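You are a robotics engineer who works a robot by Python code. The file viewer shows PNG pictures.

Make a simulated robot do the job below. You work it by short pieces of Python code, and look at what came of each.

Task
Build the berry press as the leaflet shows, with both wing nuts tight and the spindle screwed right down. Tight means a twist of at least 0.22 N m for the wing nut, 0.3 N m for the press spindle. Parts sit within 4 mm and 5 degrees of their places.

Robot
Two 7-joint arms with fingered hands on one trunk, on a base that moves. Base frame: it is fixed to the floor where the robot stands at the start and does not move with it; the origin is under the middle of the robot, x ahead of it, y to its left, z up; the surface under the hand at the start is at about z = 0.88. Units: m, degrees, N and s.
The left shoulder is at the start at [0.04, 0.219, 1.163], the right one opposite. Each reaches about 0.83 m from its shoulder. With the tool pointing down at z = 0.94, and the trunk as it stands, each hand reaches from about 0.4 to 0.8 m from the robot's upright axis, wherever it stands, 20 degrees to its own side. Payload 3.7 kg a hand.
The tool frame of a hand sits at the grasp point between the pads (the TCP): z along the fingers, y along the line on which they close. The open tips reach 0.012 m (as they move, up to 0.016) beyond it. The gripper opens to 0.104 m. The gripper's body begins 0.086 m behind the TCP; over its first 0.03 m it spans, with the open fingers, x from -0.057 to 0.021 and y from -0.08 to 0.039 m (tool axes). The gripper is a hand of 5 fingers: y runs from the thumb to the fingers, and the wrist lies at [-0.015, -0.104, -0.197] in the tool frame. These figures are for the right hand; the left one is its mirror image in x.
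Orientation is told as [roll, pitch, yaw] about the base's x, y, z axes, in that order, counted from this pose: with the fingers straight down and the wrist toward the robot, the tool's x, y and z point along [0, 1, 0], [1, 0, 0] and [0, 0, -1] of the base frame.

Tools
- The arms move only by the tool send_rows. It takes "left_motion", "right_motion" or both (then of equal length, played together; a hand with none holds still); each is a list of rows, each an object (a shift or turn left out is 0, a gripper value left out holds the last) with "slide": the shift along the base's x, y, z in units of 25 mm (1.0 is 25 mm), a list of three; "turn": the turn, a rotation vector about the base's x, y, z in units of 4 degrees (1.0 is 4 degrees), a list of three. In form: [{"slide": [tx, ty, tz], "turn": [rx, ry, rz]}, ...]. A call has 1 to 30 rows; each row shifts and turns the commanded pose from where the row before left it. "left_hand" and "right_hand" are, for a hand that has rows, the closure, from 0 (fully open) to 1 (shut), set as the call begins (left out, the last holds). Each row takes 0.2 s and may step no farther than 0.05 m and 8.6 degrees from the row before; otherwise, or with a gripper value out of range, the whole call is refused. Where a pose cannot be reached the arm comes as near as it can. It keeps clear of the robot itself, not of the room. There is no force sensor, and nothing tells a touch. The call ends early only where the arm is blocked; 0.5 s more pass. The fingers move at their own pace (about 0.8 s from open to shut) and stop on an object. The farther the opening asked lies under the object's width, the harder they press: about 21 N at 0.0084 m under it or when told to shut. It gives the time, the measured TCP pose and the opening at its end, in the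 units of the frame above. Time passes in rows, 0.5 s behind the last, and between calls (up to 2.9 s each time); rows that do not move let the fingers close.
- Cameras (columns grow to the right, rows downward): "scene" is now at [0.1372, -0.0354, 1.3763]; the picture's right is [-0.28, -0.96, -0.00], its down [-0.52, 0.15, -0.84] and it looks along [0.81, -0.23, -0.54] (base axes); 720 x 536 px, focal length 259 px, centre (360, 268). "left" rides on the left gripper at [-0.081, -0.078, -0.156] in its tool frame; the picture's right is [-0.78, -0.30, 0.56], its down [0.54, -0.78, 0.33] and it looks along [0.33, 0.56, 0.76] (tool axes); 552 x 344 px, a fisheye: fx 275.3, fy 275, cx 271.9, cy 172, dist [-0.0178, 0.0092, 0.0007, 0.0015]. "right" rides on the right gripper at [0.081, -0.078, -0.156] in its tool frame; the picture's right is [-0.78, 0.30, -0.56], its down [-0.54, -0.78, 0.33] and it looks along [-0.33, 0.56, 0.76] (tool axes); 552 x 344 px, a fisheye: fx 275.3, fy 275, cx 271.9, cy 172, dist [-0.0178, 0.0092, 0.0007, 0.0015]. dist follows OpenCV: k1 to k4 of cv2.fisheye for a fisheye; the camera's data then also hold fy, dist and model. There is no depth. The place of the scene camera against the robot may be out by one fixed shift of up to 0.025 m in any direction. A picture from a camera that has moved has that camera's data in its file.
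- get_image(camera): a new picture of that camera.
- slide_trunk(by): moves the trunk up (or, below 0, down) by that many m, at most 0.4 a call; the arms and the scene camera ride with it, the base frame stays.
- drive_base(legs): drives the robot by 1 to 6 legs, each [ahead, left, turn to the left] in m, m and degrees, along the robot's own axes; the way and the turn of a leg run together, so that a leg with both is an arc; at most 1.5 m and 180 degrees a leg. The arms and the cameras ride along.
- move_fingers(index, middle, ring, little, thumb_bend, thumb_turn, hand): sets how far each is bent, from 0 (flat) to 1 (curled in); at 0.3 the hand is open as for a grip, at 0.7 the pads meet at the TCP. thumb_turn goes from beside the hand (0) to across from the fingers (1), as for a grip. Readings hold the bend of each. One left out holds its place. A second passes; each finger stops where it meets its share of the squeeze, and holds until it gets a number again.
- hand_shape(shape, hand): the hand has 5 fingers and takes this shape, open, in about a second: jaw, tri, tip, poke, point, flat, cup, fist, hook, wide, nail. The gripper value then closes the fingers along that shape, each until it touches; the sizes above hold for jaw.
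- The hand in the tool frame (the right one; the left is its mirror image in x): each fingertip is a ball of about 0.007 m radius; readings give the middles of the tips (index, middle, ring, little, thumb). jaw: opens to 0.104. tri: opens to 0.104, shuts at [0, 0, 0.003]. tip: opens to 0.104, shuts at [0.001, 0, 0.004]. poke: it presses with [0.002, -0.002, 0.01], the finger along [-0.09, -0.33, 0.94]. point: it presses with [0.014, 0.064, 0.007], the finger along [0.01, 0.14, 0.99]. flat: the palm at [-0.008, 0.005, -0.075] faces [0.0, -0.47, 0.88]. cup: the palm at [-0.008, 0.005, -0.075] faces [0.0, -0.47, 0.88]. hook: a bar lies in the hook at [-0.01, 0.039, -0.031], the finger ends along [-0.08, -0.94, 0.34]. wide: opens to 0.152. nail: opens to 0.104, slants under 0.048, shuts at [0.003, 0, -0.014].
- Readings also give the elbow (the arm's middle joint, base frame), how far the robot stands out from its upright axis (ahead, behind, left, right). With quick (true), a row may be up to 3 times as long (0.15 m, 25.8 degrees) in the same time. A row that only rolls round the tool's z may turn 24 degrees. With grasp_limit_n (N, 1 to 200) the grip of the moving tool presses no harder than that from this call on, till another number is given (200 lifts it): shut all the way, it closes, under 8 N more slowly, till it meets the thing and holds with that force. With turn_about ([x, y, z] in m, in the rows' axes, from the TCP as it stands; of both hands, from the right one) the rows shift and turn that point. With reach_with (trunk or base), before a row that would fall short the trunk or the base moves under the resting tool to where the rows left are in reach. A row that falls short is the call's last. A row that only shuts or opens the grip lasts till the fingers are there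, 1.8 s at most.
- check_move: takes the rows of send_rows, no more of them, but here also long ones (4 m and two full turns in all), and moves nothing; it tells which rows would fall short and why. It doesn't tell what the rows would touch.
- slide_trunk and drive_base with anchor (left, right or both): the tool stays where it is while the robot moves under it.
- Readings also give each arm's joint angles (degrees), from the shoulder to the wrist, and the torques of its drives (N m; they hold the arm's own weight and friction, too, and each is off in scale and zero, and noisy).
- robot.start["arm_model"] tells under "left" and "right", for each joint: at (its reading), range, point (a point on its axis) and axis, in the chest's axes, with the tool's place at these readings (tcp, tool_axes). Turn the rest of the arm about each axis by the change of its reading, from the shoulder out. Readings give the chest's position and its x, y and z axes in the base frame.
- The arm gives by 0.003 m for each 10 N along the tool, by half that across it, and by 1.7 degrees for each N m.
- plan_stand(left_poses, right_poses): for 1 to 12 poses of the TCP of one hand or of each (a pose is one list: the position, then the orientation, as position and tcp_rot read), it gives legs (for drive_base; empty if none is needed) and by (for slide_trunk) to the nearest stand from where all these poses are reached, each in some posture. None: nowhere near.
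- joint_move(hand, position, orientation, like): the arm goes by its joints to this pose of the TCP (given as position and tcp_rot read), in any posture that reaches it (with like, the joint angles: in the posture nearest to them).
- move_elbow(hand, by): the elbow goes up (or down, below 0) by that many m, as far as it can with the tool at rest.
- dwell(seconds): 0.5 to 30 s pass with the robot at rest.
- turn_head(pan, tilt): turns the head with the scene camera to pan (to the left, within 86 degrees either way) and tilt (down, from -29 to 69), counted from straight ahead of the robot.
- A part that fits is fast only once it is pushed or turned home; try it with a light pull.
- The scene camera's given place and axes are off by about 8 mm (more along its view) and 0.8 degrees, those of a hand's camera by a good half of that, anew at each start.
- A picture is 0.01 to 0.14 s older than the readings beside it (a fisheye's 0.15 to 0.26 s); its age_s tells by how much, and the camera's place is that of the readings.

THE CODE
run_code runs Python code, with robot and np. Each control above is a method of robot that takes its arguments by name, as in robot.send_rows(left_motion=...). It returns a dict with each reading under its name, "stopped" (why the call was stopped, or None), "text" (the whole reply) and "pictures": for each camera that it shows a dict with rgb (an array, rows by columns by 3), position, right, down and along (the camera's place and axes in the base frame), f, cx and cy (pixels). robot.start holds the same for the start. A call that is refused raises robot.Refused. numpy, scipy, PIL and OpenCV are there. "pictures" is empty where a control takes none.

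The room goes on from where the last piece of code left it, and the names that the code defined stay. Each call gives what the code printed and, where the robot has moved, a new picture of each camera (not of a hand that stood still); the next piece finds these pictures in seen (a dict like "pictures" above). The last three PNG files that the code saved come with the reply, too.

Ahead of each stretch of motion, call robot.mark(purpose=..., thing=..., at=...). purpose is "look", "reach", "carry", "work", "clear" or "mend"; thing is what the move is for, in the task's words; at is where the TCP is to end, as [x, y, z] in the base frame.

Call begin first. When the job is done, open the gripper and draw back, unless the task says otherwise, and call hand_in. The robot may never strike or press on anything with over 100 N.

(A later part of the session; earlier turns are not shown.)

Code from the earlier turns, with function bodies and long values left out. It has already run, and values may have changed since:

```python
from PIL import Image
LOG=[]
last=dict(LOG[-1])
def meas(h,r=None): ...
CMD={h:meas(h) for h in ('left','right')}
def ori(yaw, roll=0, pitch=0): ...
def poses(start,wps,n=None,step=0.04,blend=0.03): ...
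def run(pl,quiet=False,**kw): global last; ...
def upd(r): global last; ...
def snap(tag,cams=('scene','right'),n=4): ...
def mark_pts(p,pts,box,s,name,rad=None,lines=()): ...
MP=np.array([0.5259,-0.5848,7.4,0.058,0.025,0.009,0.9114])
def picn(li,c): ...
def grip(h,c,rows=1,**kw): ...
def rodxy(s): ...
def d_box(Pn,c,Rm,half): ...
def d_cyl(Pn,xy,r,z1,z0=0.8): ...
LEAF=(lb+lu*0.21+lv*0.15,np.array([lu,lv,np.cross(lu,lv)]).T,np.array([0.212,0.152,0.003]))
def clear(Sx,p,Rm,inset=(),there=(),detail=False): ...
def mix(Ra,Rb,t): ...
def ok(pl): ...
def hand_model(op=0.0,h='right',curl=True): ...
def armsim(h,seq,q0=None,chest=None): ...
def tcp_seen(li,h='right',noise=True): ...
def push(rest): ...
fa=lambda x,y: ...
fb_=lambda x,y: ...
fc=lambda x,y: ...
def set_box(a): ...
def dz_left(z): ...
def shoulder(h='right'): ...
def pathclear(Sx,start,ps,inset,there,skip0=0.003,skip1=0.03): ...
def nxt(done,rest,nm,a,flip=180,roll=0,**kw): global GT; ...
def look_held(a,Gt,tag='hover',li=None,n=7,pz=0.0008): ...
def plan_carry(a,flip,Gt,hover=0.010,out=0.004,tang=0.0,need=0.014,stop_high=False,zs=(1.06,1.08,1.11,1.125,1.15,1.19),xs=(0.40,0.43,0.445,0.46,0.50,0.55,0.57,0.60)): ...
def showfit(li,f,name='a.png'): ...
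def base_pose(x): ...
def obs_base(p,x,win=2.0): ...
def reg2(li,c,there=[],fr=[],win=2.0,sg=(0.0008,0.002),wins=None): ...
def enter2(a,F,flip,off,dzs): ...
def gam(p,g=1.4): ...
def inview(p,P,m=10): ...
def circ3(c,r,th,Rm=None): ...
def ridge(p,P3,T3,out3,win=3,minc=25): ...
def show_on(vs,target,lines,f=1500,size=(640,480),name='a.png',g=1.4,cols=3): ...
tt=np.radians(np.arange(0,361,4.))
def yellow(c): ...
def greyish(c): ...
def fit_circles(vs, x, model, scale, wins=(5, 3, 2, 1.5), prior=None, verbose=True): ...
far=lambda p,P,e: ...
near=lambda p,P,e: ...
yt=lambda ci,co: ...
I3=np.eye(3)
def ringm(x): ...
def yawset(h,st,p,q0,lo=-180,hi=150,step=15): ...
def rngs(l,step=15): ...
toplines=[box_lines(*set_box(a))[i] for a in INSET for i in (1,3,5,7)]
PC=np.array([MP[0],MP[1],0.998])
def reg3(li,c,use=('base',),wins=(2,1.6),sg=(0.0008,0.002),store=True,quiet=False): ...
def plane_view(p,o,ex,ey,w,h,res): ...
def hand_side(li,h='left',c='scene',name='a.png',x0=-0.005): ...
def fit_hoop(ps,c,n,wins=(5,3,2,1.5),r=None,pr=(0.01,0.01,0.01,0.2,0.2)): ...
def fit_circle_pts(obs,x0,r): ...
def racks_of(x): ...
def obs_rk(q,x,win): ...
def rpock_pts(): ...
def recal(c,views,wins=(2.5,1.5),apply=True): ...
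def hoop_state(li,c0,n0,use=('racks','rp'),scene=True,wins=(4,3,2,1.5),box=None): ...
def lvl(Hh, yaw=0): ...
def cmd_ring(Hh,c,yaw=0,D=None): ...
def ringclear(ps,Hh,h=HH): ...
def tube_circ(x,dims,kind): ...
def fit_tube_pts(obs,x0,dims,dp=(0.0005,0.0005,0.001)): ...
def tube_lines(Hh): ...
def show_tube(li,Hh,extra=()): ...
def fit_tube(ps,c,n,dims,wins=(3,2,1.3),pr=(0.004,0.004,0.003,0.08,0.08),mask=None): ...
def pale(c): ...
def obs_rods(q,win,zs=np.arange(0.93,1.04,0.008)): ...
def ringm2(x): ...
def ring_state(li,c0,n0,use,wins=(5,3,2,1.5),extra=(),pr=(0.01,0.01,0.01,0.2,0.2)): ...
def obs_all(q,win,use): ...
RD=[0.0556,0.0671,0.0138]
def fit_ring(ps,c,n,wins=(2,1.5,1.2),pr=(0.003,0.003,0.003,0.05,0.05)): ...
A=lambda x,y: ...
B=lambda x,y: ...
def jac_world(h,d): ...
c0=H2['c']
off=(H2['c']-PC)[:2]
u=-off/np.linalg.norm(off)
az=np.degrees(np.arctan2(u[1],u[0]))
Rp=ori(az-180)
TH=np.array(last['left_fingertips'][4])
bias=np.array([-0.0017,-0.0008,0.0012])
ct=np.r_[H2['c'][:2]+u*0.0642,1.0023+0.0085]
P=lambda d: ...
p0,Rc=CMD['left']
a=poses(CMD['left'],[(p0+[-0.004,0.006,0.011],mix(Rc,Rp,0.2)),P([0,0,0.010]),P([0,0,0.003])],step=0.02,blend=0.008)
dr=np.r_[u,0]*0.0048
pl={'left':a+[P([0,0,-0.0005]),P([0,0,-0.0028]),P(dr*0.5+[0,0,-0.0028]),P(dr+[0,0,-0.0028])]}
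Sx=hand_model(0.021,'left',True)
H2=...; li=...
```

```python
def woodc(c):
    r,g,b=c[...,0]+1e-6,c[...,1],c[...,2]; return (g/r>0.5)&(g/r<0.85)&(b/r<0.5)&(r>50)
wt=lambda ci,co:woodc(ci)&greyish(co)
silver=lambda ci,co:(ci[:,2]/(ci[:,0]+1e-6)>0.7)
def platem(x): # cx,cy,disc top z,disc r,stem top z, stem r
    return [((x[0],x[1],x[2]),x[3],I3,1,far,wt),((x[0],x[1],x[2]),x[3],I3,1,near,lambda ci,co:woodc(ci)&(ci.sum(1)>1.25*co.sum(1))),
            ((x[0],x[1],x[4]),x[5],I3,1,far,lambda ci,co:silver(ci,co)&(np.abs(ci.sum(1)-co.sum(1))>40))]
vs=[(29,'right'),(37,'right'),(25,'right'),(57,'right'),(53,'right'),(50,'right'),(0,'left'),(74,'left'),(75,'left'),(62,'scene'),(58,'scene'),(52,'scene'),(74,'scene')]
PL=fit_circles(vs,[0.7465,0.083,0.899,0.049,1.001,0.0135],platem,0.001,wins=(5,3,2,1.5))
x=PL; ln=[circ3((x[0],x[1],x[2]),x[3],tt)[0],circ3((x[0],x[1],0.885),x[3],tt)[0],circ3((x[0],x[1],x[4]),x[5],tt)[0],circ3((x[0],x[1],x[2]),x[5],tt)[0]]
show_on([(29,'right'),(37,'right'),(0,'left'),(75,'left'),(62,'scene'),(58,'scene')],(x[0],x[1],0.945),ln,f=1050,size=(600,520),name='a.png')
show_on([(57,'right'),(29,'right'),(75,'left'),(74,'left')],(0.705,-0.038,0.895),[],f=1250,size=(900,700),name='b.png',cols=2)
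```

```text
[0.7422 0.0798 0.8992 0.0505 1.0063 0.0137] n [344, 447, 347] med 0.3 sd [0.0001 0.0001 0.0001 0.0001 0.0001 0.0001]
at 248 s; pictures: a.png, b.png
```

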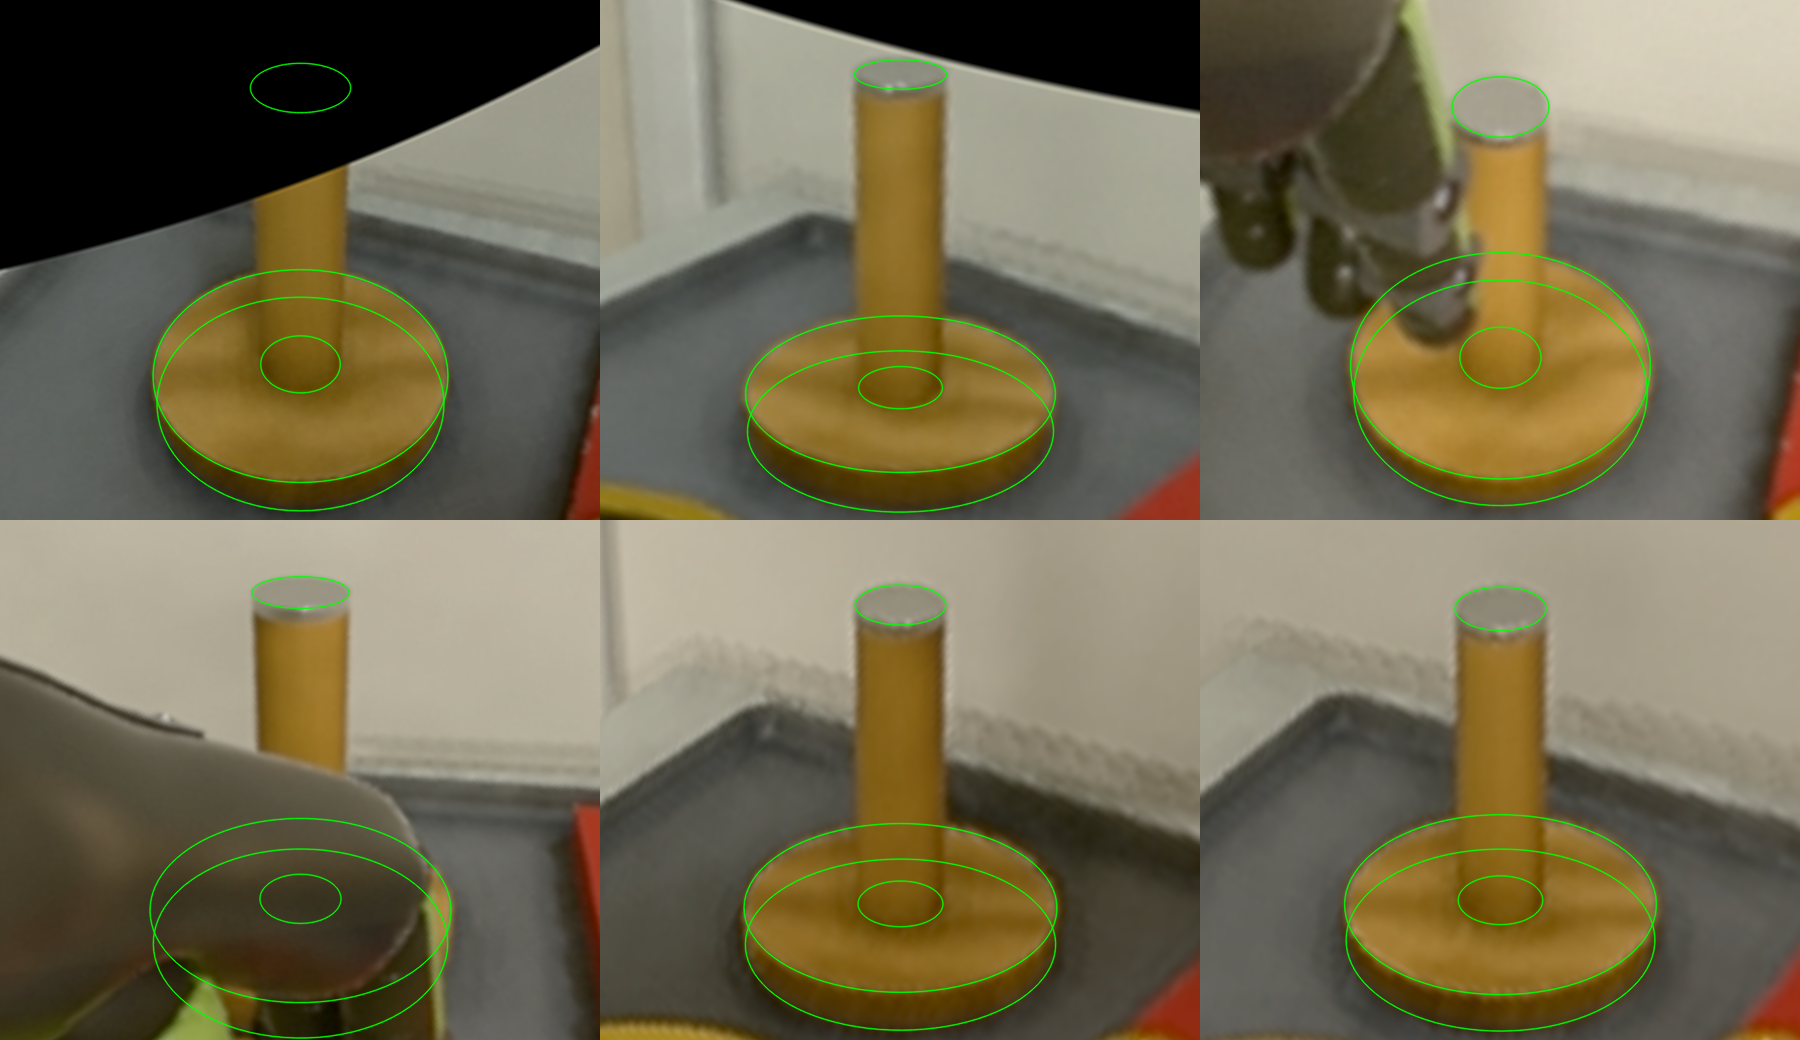

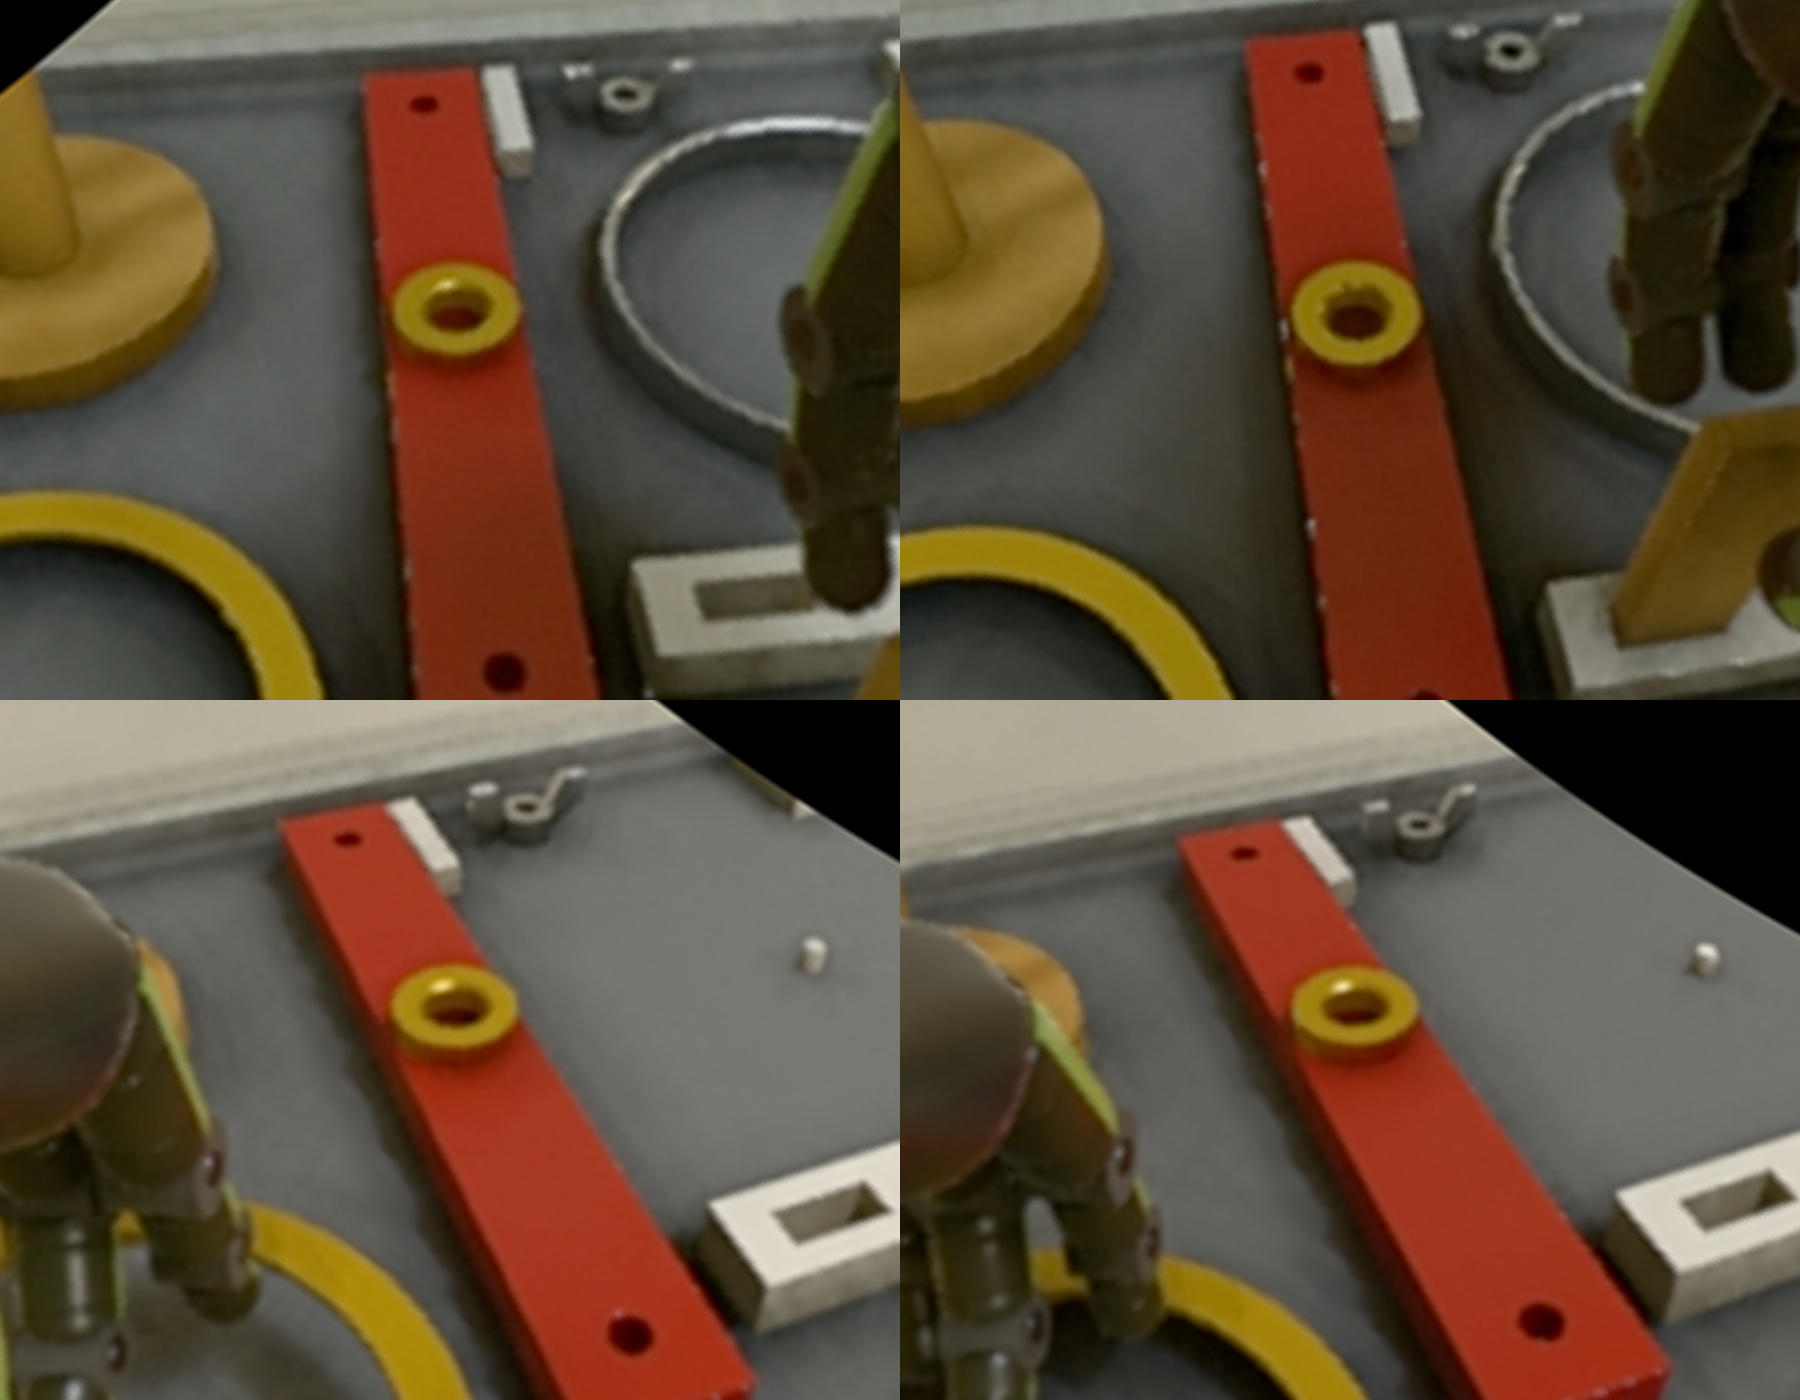

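```python
p0,Rc=CMD['left']
Rg=ori(-20); PIN=np.array([0.0,-0.0005,0.0035])
g=np.array([PL[0],PL[1],PL[4]-0.017])-Rg@PIN+[0.0007,0.0008,-0.0008]
up=[(p0+[-0.0012,0.0002,0],Rc),(p0+[-0.0012,0.0002,0.006],Rc),(p0+[-0.001,0,0.025],Rc)]
rest=poses(up[-1],[(p0+[0,0.004,0.105],Rc),((0.53,-0.42,1.125),mix(Rc,Rg,0.4)),(g+[-0.03,-0.07,0.10],Rg),(g+[0,0,0.07],Rg),(g+[0,0,0.04],Rg),(g,Rg)],step=0.044,blend=0.03)
pl={'left':up+rest}; Sx=hand_model(0.021,'left',True); print(len(pl['left']),min(clear(Sx,p,Rm) for p,Rm in pl['left']))
print(min((d_cyl(p+Sx[:,:3]@Rm.T,np.r_[PL[:2],0],0.014,PL[4])-Sx[:,3]).min() for p,Rm in pl['left']))
if ok(pl):
    robot.mark(purpose='reach',thing='press plate',at=[float(v) for v in g])
    run(pl,left_hand=0.5); print(last['left_fingertips'])
    snap('around stem',('scene','left')); li=len(LOG)-1
    reg3(li,'scene',('base',),quiet=True); reg3(li,'left',('racks','rp'),wins=(3,2,1.5))
    H2=fit_ring([picn(li,'scene')],PC+[0,0,0.004],[0,0,1.],wins=(2,1.5,1.2))
    pp,Rt=tcp_seen(li,'left'); print('stem in tool',np.round(Rt.T@(np.array([PL[0],PL[1],PL[4]])-pp)*1000,1))
    x=PL; ln=[circ3((x[0],x[1],x[2]),x[3],tt)[0],circ3((x[0],x[1],x[4]),x[5],tt)[0]]
    mark_pts(gam(picn(li,'left')),[pp+Rt@np.array(t) for t in last['left_fingertips']],(170,110,400,335),4,'a.png',rad=0.007,lines=ln)
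    poly=np.array([np.r_[PC[:2],0.9149]+0.053/np.cos(np.radians(15))*np.array([np.cos(a),np.sin(a),0]) for a in np.radians(MP[2]+15+np.arange(0,361,30))])
    show_on([(79,'left'),(li,'scene')],PC-[0,0,0.03],[tube_lines(H2)[i] for i in (0,1)]+toplines+[poly],f=1750,size=(900,900),cols=2,name='b.png')
```

```text
25 0.026040152121749812
0.008167274838037478
left t 253.8 at [0.7426 0.08   0.993 ] rot [-0.1, -0.1, -20.1] meas-cmd mm [-0.8 -0.5  1. ] deg [-0.1 -0.1 -0.1] open 0.0529 q [ 84 100 -80  64 104 -61 -26]
[[-0.0074, 0.0323, 0.0042], [0.0089, 0.033, 0.0035], [0.025, -0.0068, -0.0542], [0.0373, -0.0072, -0.0604], [-0.0006, -0.035, 0.0035]]
LOG 81 around stem
81 left reg [('racks', 5), ('rp', 12)] [-0.2  0.1  0.3] [-0.   -0.04  0.01] med 0.31
top centre - press [ 2.5 -1.6  2.8] tilt [-0.2 -0.1] n [('to', 69), ('ti', 53), ('bi', 39), ('bo', 22)] med 0.48
stem in tool [ -0.5   0.6 -13.2]
at 254 s; pictures: scene, left, a.png, b.png
```

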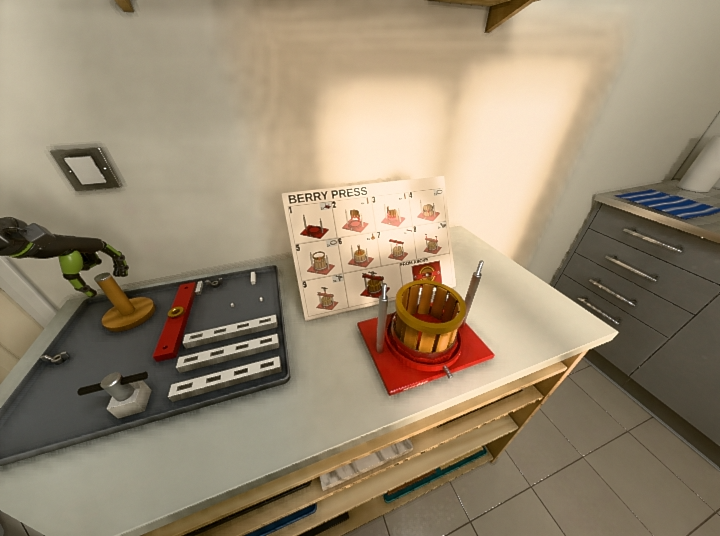

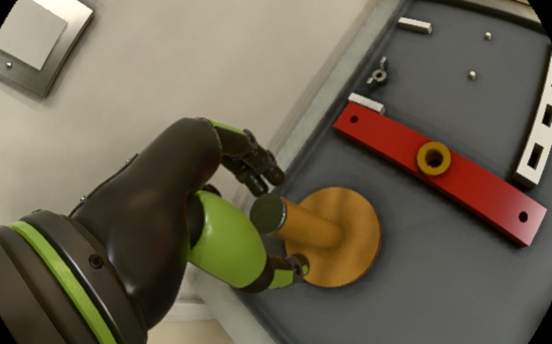

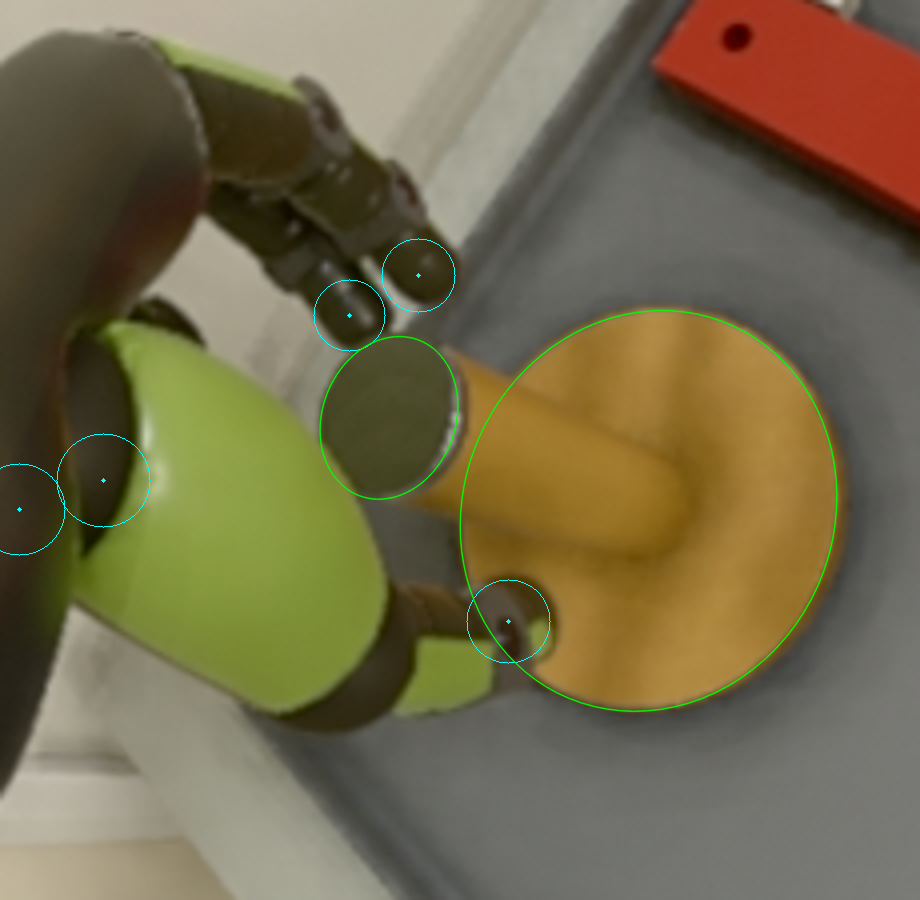

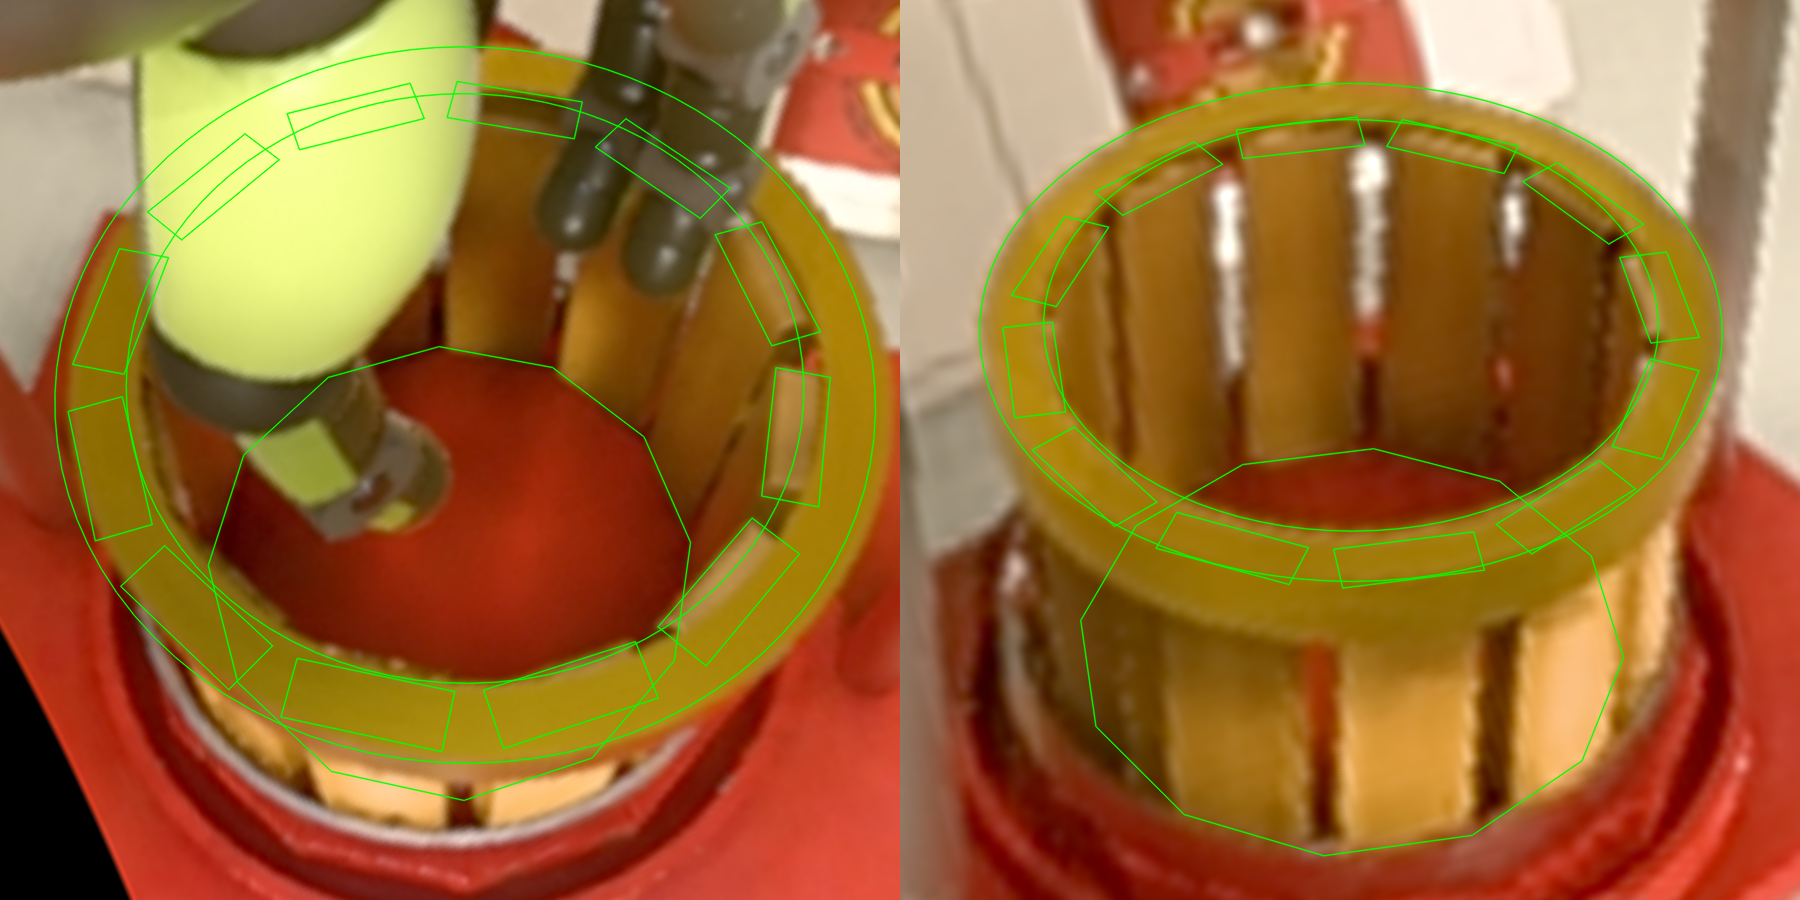

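```python
grip('left',1.0,grasp_limit_n=10)
p0,Rc=CMD['left']; pm,_=meas('left')
PH=PL[4]-0.8858
def tcp_for(bot): return np.array(bot)+(p0-np.array([PL[0],PL[1],0.8858]))
wp=[(tcp_for(b),Rc) for b in ((PL[0]-0.002,PL[1],0.93),(0.68,-0.12,1.01),(0.618,-0.38,1.026),(0.612,-0.54,1.026),(MP[0],MP[1],1.022),(MP[0],MP[1],1.012))]
pl={'left':[(p0+[0,0,0.004],Rc)]+poses((p0+[0,0,0.004],Rc),wp,step=0.036,blend=0.03)}
Hp=dict(c=np.array([PL[0],PL[1],0.8992]),R=np.eye(3),cmd=(p0,Rc))
def discclear(ps):
    out=[]
    for p,Rm in ps:
        c=p+Hp['c']-p0; W=np.r_[circ3(c,0.0505,tt)[0],circ3(c-[0,0,0.0134],0.0505,tt)[0]]
        out.append((min(np.minimum(d_cyl(W,rodxy(s),0.008,1.045),d_cyl(W,rodxy(s),0.004,1.077)).min() for s in (1,-1)),d_box(W,*LEAF).min(),clear(hand_model(0.01,'left'),p,Rm)))
    return np.round(np.array(out).min(0)*1000,1)
print(len(pl['left']),discclear(pl['left']))
for q,el,wr,e in armsim('left',pl['left'])[::4]: print(np.round(q),np.round(el,3),np.round(wr,3),round(e,4))
print(ok(pl))
```

```text
left t 255.9 at [0.7424 0.0802 0.99  ] rot [-0.1, -0.1, -20.1] meas-cmd mm [-1.  -0.3 -2. ] deg [-0.1 -0.1 -0.1] open 0.0216 q [ 84 100 -80  64 104 -60 -26]
tips [[-0.0093, 0.0158, 0.0039], [0.009, 0.0156, 0.0038], [-0.0009, -0.0191, 0.0025]] bend [0.63, 0.63, 0.98, 0.99, 0.61, 1.0]
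26 [36.8 26.2 82.6]
[ 84. 100. -79.  64. 103. -62. -26.] [0.36  0.097 1.165] [0.65  0.13  1.193] 0.0
[ 86. 101. -68.  78.  93. -71. -10.] [0.353 0.101 1.168] [0.631 0.071 1.257] 0.0
[ 88.  96. -60.  99.  84. -82.  16.] [0.377 0.088 1.168] [ 0.593 -0.054  1.307] 0.0
[ 90.  80. -58. 110.  76. -93.  39.] [0.444 0.034 1.169] [ 0.56  -0.189  1.321] 0.0
[  94.   57.  -61.  110.   69. -103.   57.] [ 0.51  -0.073  1.18 ] [ 0.528 -0.325  1.329] 0.0
[  96.   33.  -67.   93.   61. -103.   63.] [ 0.528 -0.203  1.197] [ 0.521 -0.465  1.33 ] 0.0
[  97.   20.  -69.   95.   60. -109.   77.] [ 0.515 -0.274  1.203] [ 0.436 -0.532  1.319] 0.0
True
at 256 s; pictures: scene, left
```

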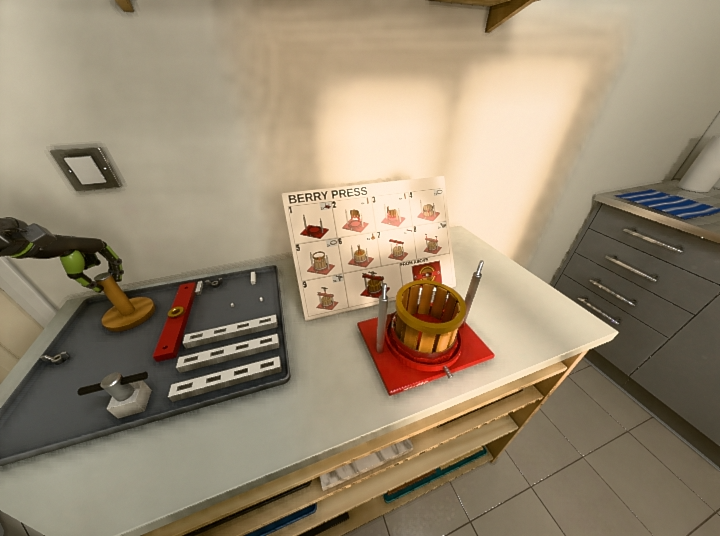

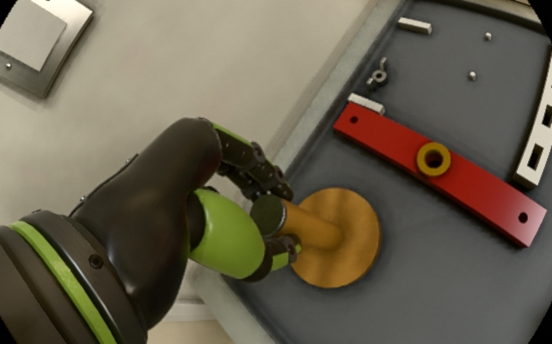

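```python
wp=[(tcp_for(b),Rc) for b in ((PL[0]-0.002,PL[1],0.93),(0.665,-0.12,1.01),(0.608,-0.34,1.026),(0.612,-0.54,1.026),(MP[0],MP[1],1.022),(MP[0],MP[1],1.012))]
pl={'left':[(p0+[0,0,0.004],Rc)]+poses((p0+[0,0,0.004],Rc),wp,step=0.036,blend=0.03)}; print(discclear(pl['left']))
robot.mark(purpose='carry',thing='press plate',at=[float(v) for v in tcp_for((MP[0],MP[1],0.915))])
run(pl); print(last['left_fingertips'])
snap('plate hover',('scene','left')); li=len(LOG)-1
reg3(li,'scene',('base',),quiet=True); reg3(li,'left',('base','rods'),wins=(4,3,2,1.5))
c0=np.array([MP[0],MP[1],1.012+0.0134])
ln=[circ3(c0,PL[3],tt)[0],circ3(c0-[0,0,0.0134],PL[3],tt)[0],circ3(c0+[0,0,PL[4]-PL[2]],PL[5],tt)[0],circ3(PC+[0,0,0.0046],RD[1],tt)[0]]
show_on([(li,'left'),(li,'scene')],c0+[0,0,0.03],ln,f=1500,size=(900,900),cols=2,name='a.png')
show_on([(li,'left'),(li,'scene')],c0+[0,0,0.03],[],f=1500,size=(900,900),cols=2,name='b.png')
```

```text
[36.8 43.2 82.6]
left t 262.1 at [ 0.523  -0.5841  1.1202] rot [0.0, -0.1, -20.1] meas-cmd mm [-1.3 -0.1  2. ] deg [-0.  -0.1 -0.1] open 0.0206 q [ 103   23  -78   97   66 -103   82]
[[-0.0093, 0.0158, 0.0039], [0.0085, 0.016, 0.0043], [0.0251, -0.0039, -0.066], [0.0377, -0.005, -0.0705], [-0.0009, -0.0191, 0.0025]]
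LOG 82 plate hover
82 left reg [('base', 105), ('rod', 14), ('rod', 9), ('rod', 2), ('rod', 12)] [-0.1 -0.7 -1. ] [ 0.07 -0.03  0.03] med 0.18
at 262 s; pictures: scene, left, a.png, b.png
```

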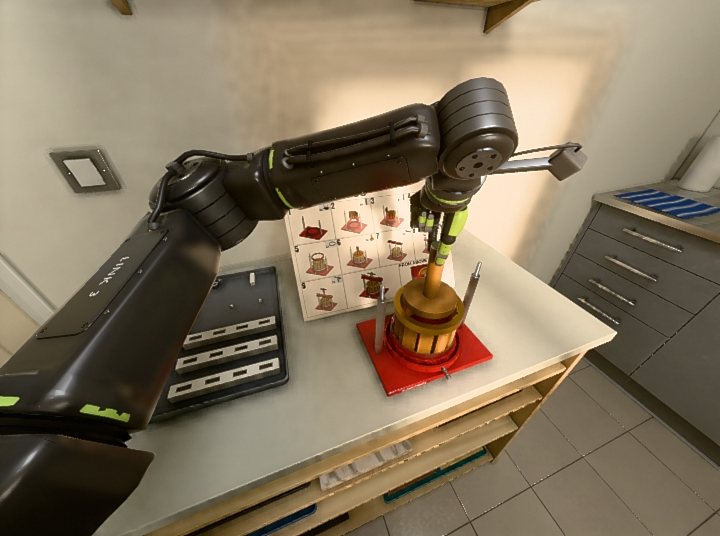

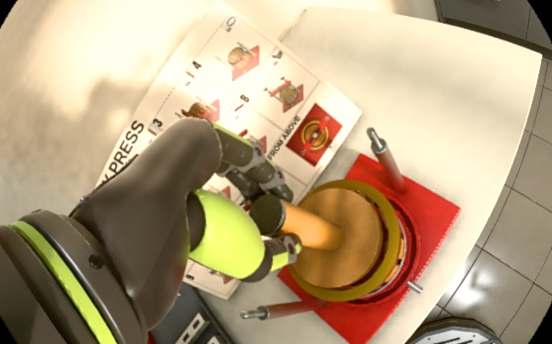

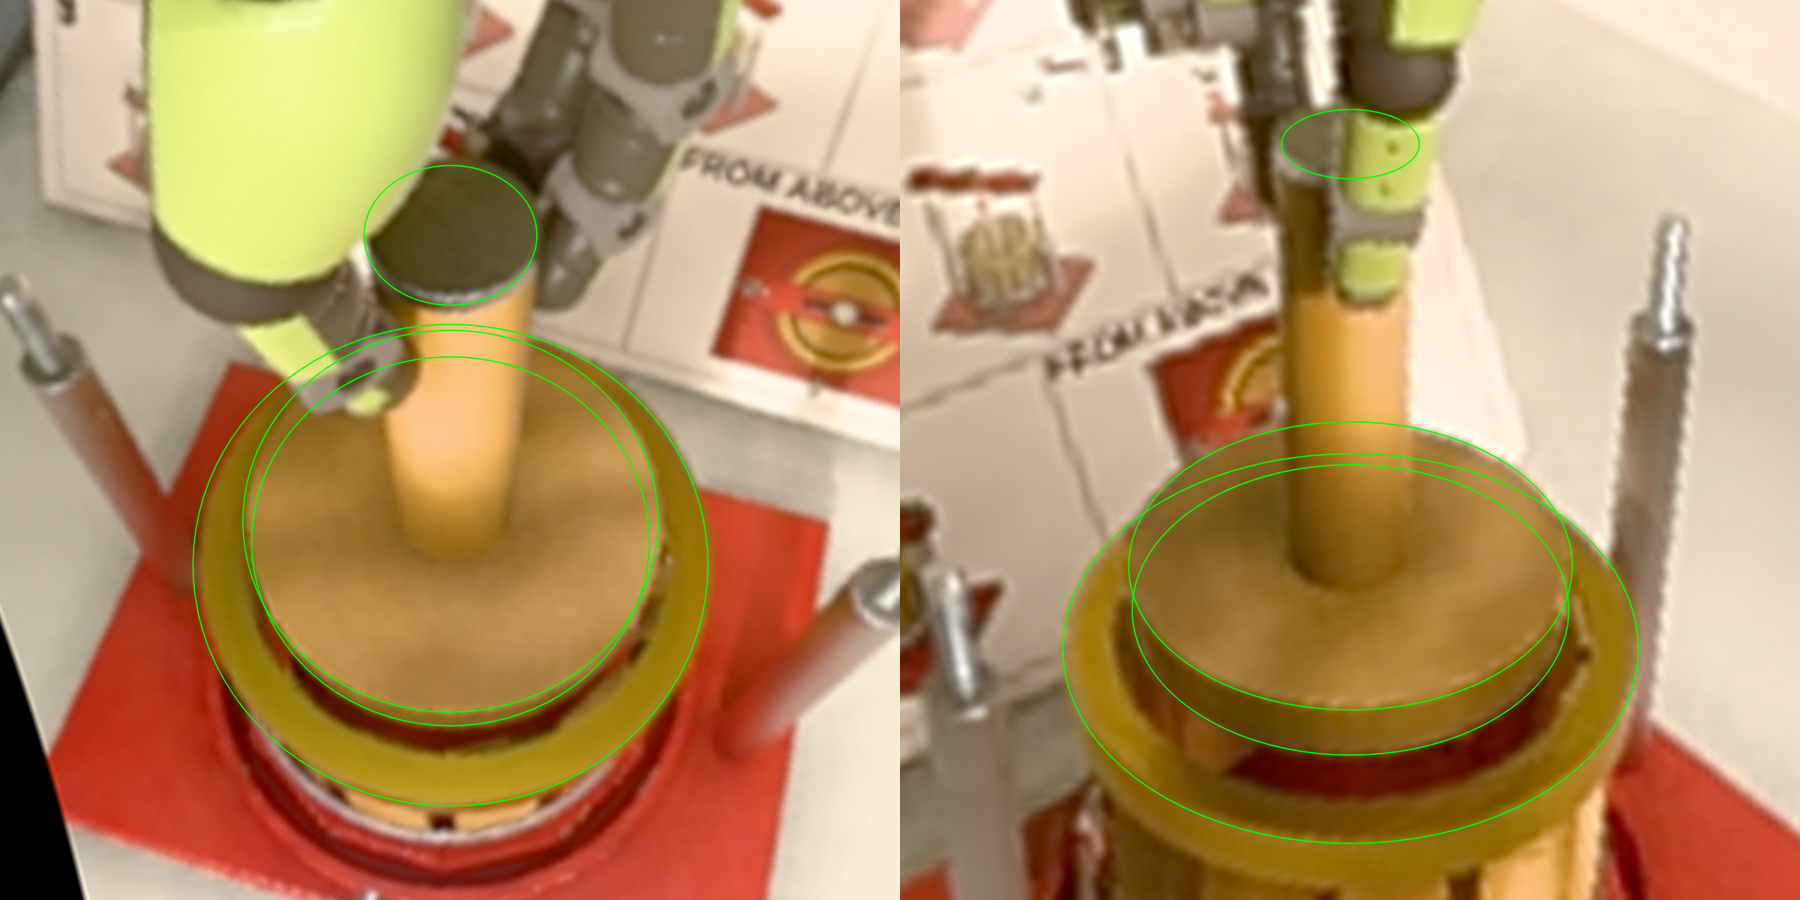

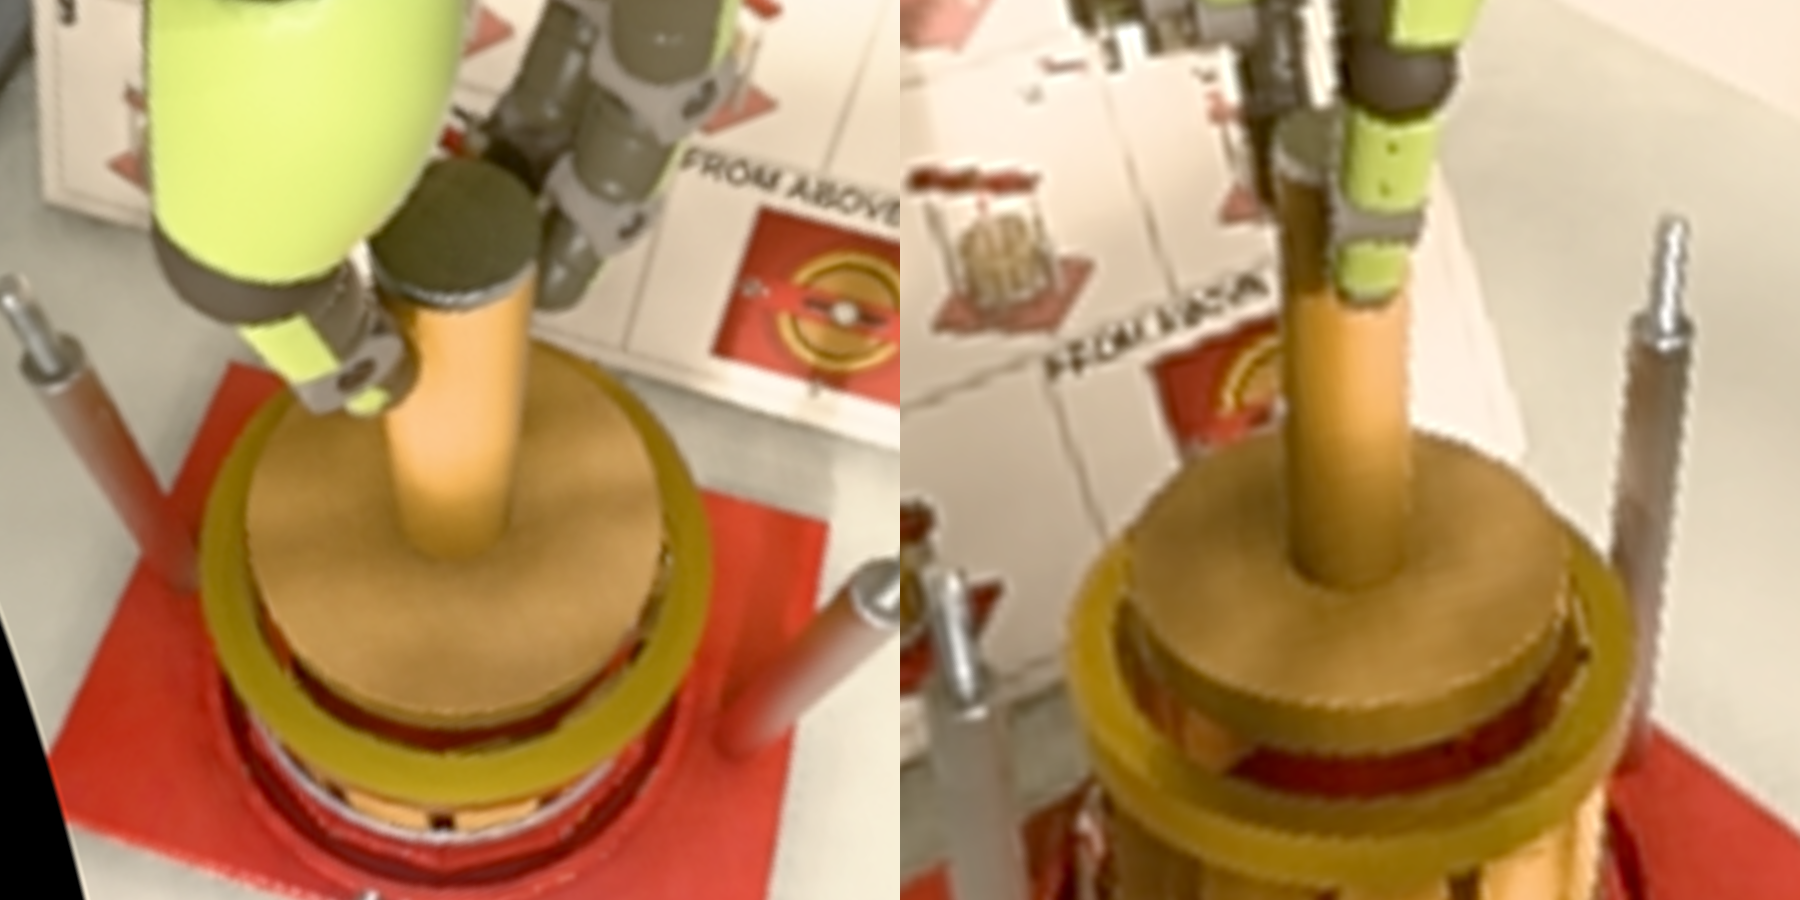

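```python
p1,Rc=CMD['left']; d=np.array([0.0,0.0002,0])
run({'left':[(p1+d+[0,0,-z],Rc) for z in (0.005,0.010,0.015,0.021,0.029)]}); print(last['left_fingertips'],last['left_joint torques'],LOG[-1]['left_joint torques'])
snap('plate entered',('scene','left')); li=len(LOG)-1
reg3(li,'scene',('base',),quiet=True); reg3(li,'left',('base','rods'),wins=(4,3,2,1.5))
c0=np.array([MP[0],MP[1],1.012-0.029+0.0134])
ln=[circ3(c0,PL[3],tt)[0],circ3(c0+[0,0,PL[4]-PL[2]],PL[5],tt)[0],circ3(PC+[0,0,0.0046],RD[1],tt)[0]]
show_on([(li,'left'),(li,'scene')],c0+[0,0,0.03],ln,f=1500,size=(900,900),cols=2,name='a.png')
```

```text
left t 263.5 at [ 0.5229 -0.5837  1.0886] rot [0.2, 0.0, -20.0] meas-cmd mm [-1.4  0.1 -0.6] deg [ 0.2 -0.1  0. ] open 0.0206 q [ 100   24  -80  100   64 -101   84]
[[-0.0093, 0.0158, 0.0039], [0.0085, 0.016, 0.0043], [0.0251, -0.0039, -0.066], [0.0377, -0.005, -0.0705], [-0.0009, -0.0191, 0.0025]] [15.57, 1.01, 7.76, -1.04, -0.78, 0.17, 0.09] [15.22, 0.36, 7.89, -1.05, -0.7, 0.14, 0.02]
LOG 83 plate entered
83 left reg [('base', 77), ('rod', 14), ('rod', 10), ('rod', 4), ('rod', 12)] [-0.7 -0.4 -0.7] [ 0.09 -0.14 -0.1 ] med 0.29
at 263 s; pictures: scene, left, a.png
```

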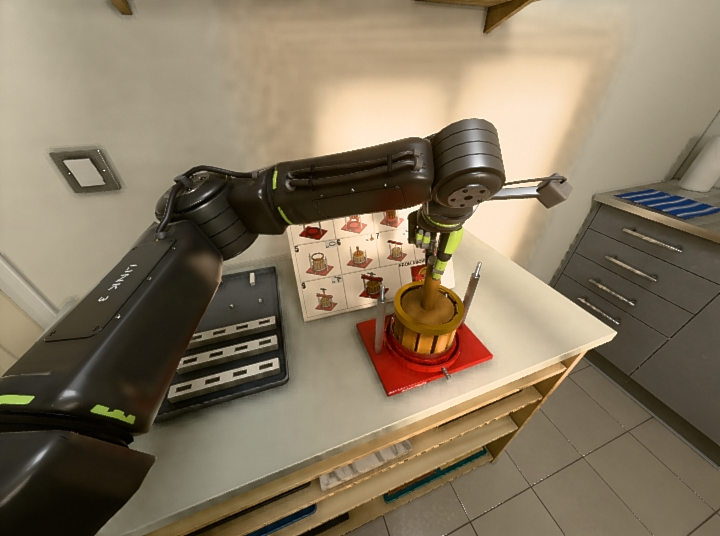

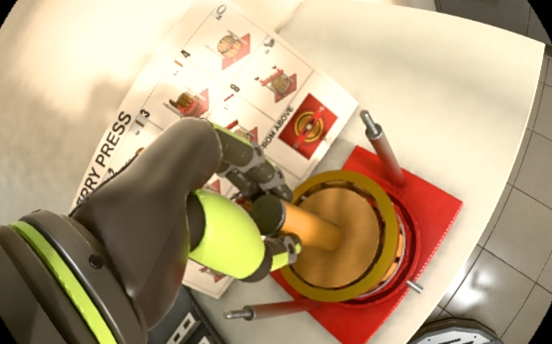

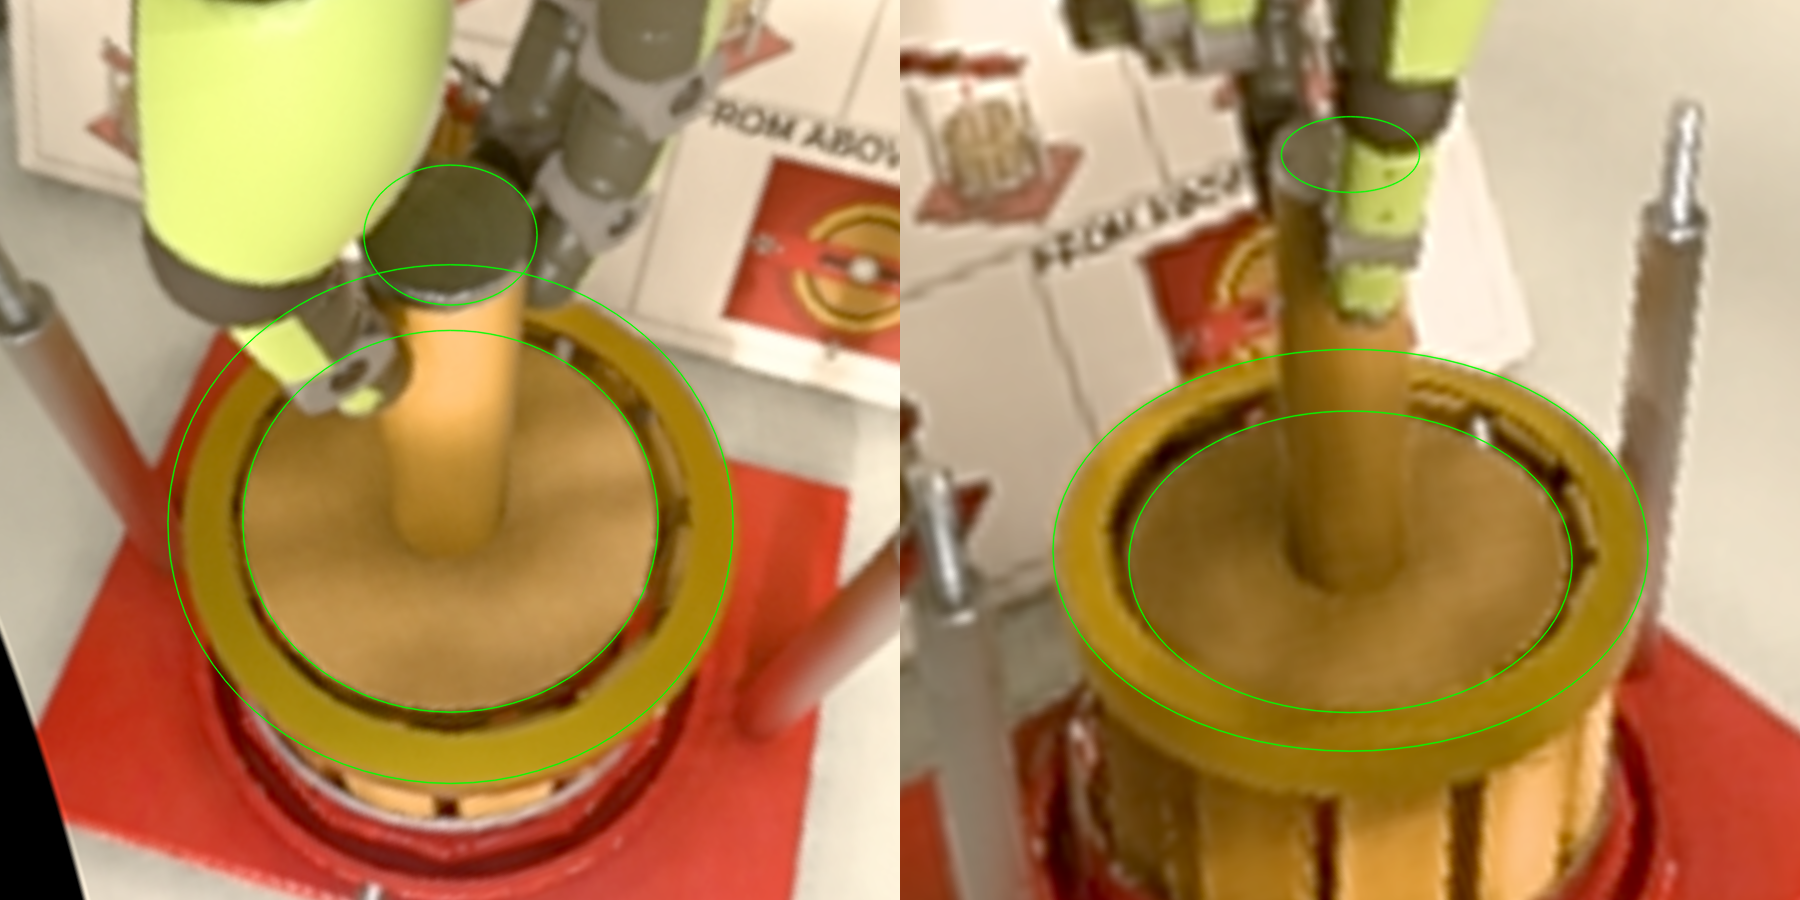

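```python
p1,Rc=CMD['left']; d=np.array([0.0003,-0.0005,0])
run({'left':[(p1+d+[0,0,-z],Rc) for z in (0.010,0.026,0.044,0.058,0.065,0.0692)]}); print(last['left_fingertips'],last['left_joint torques'])
snap('plate down',('scene','left')); li=len(LOG)-1
reg3(li,'scene',('base',),quiet=True); reg3(li,'left',('base','rods'),wins=(4,3,2,1.5))
c0=np.array([MP[0],MP[1],0.9149+0.0134])
for cams in (['left'],['scene'],['left','scene']): H2=fit_ring([picn(li,c) for c in cams],PC+[0.001,-0.001,0.004],[0,0,1.],wins=(3,2,1.5,1.2))
ln=[circ3(c0,PL[3],tt)[0],circ3(c0+[0,0,PL[4]-PL[2]],PL[5],tt)[0],circ3(PC+[0,0,0.0046],RD[1],tt)[0]]
show_on([(li,'left'),(li,'scene')],c0+[0,0,0.07],ln,f=1500,size=(900,900),cols=2,name='a.png')
```

```text
left t 265.1 at [ 0.5237 -0.5839  1.025 ] rot [0.0, -0.3, -19.9] meas-cmd mm [-0.9  0.4  5. ] deg [-0.1 -0.3  0.1] open 0.0207 q [ 94  25 -84 103  57 -97  88]
[[-0.0093, 0.0158, 0.0039], [0.0093, 0.0158, 0.0033], [0.0251, -0.0039, -0.066], [0.0377, -0.005, -0.0705], [-0.0009, -0.0191, 0.0025]] [13.18, -1.02, 6.37, -0.45, -0.07, 0.17, -0.01]
LOG 84 plate down
84 left reg [('base', 71), ('rod', 14), ('rod', 11), ('rod', 7), ('rod', 13)] [-0.6  0.2 -1. ] [ 0.02 -0.15  0.03] med 0.25
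top centre - press [ 0.5 -1.7  3.5] tilt [0.2 0. ] n [('to', 38), ('ti', 36), ('bi', 18)] med 0.44
top centre - press [ 3.5 -2.2  2.6] tilt [-1.8  0.9] n [('to', 59), ('ti', 64), ('bi', 55), ('bo', 15)] med 0.53
top centre - press [ 1.  -1.1  3.6] tilt [ 0.  -0.2] n [('to', 36), ('ti', 29), ('bi', 14), ('to', 58), ('ti', 64), ('bi', 37), ('bo', 14)] med 0.56
at 265 s; pictures: scene, left, a.png
```

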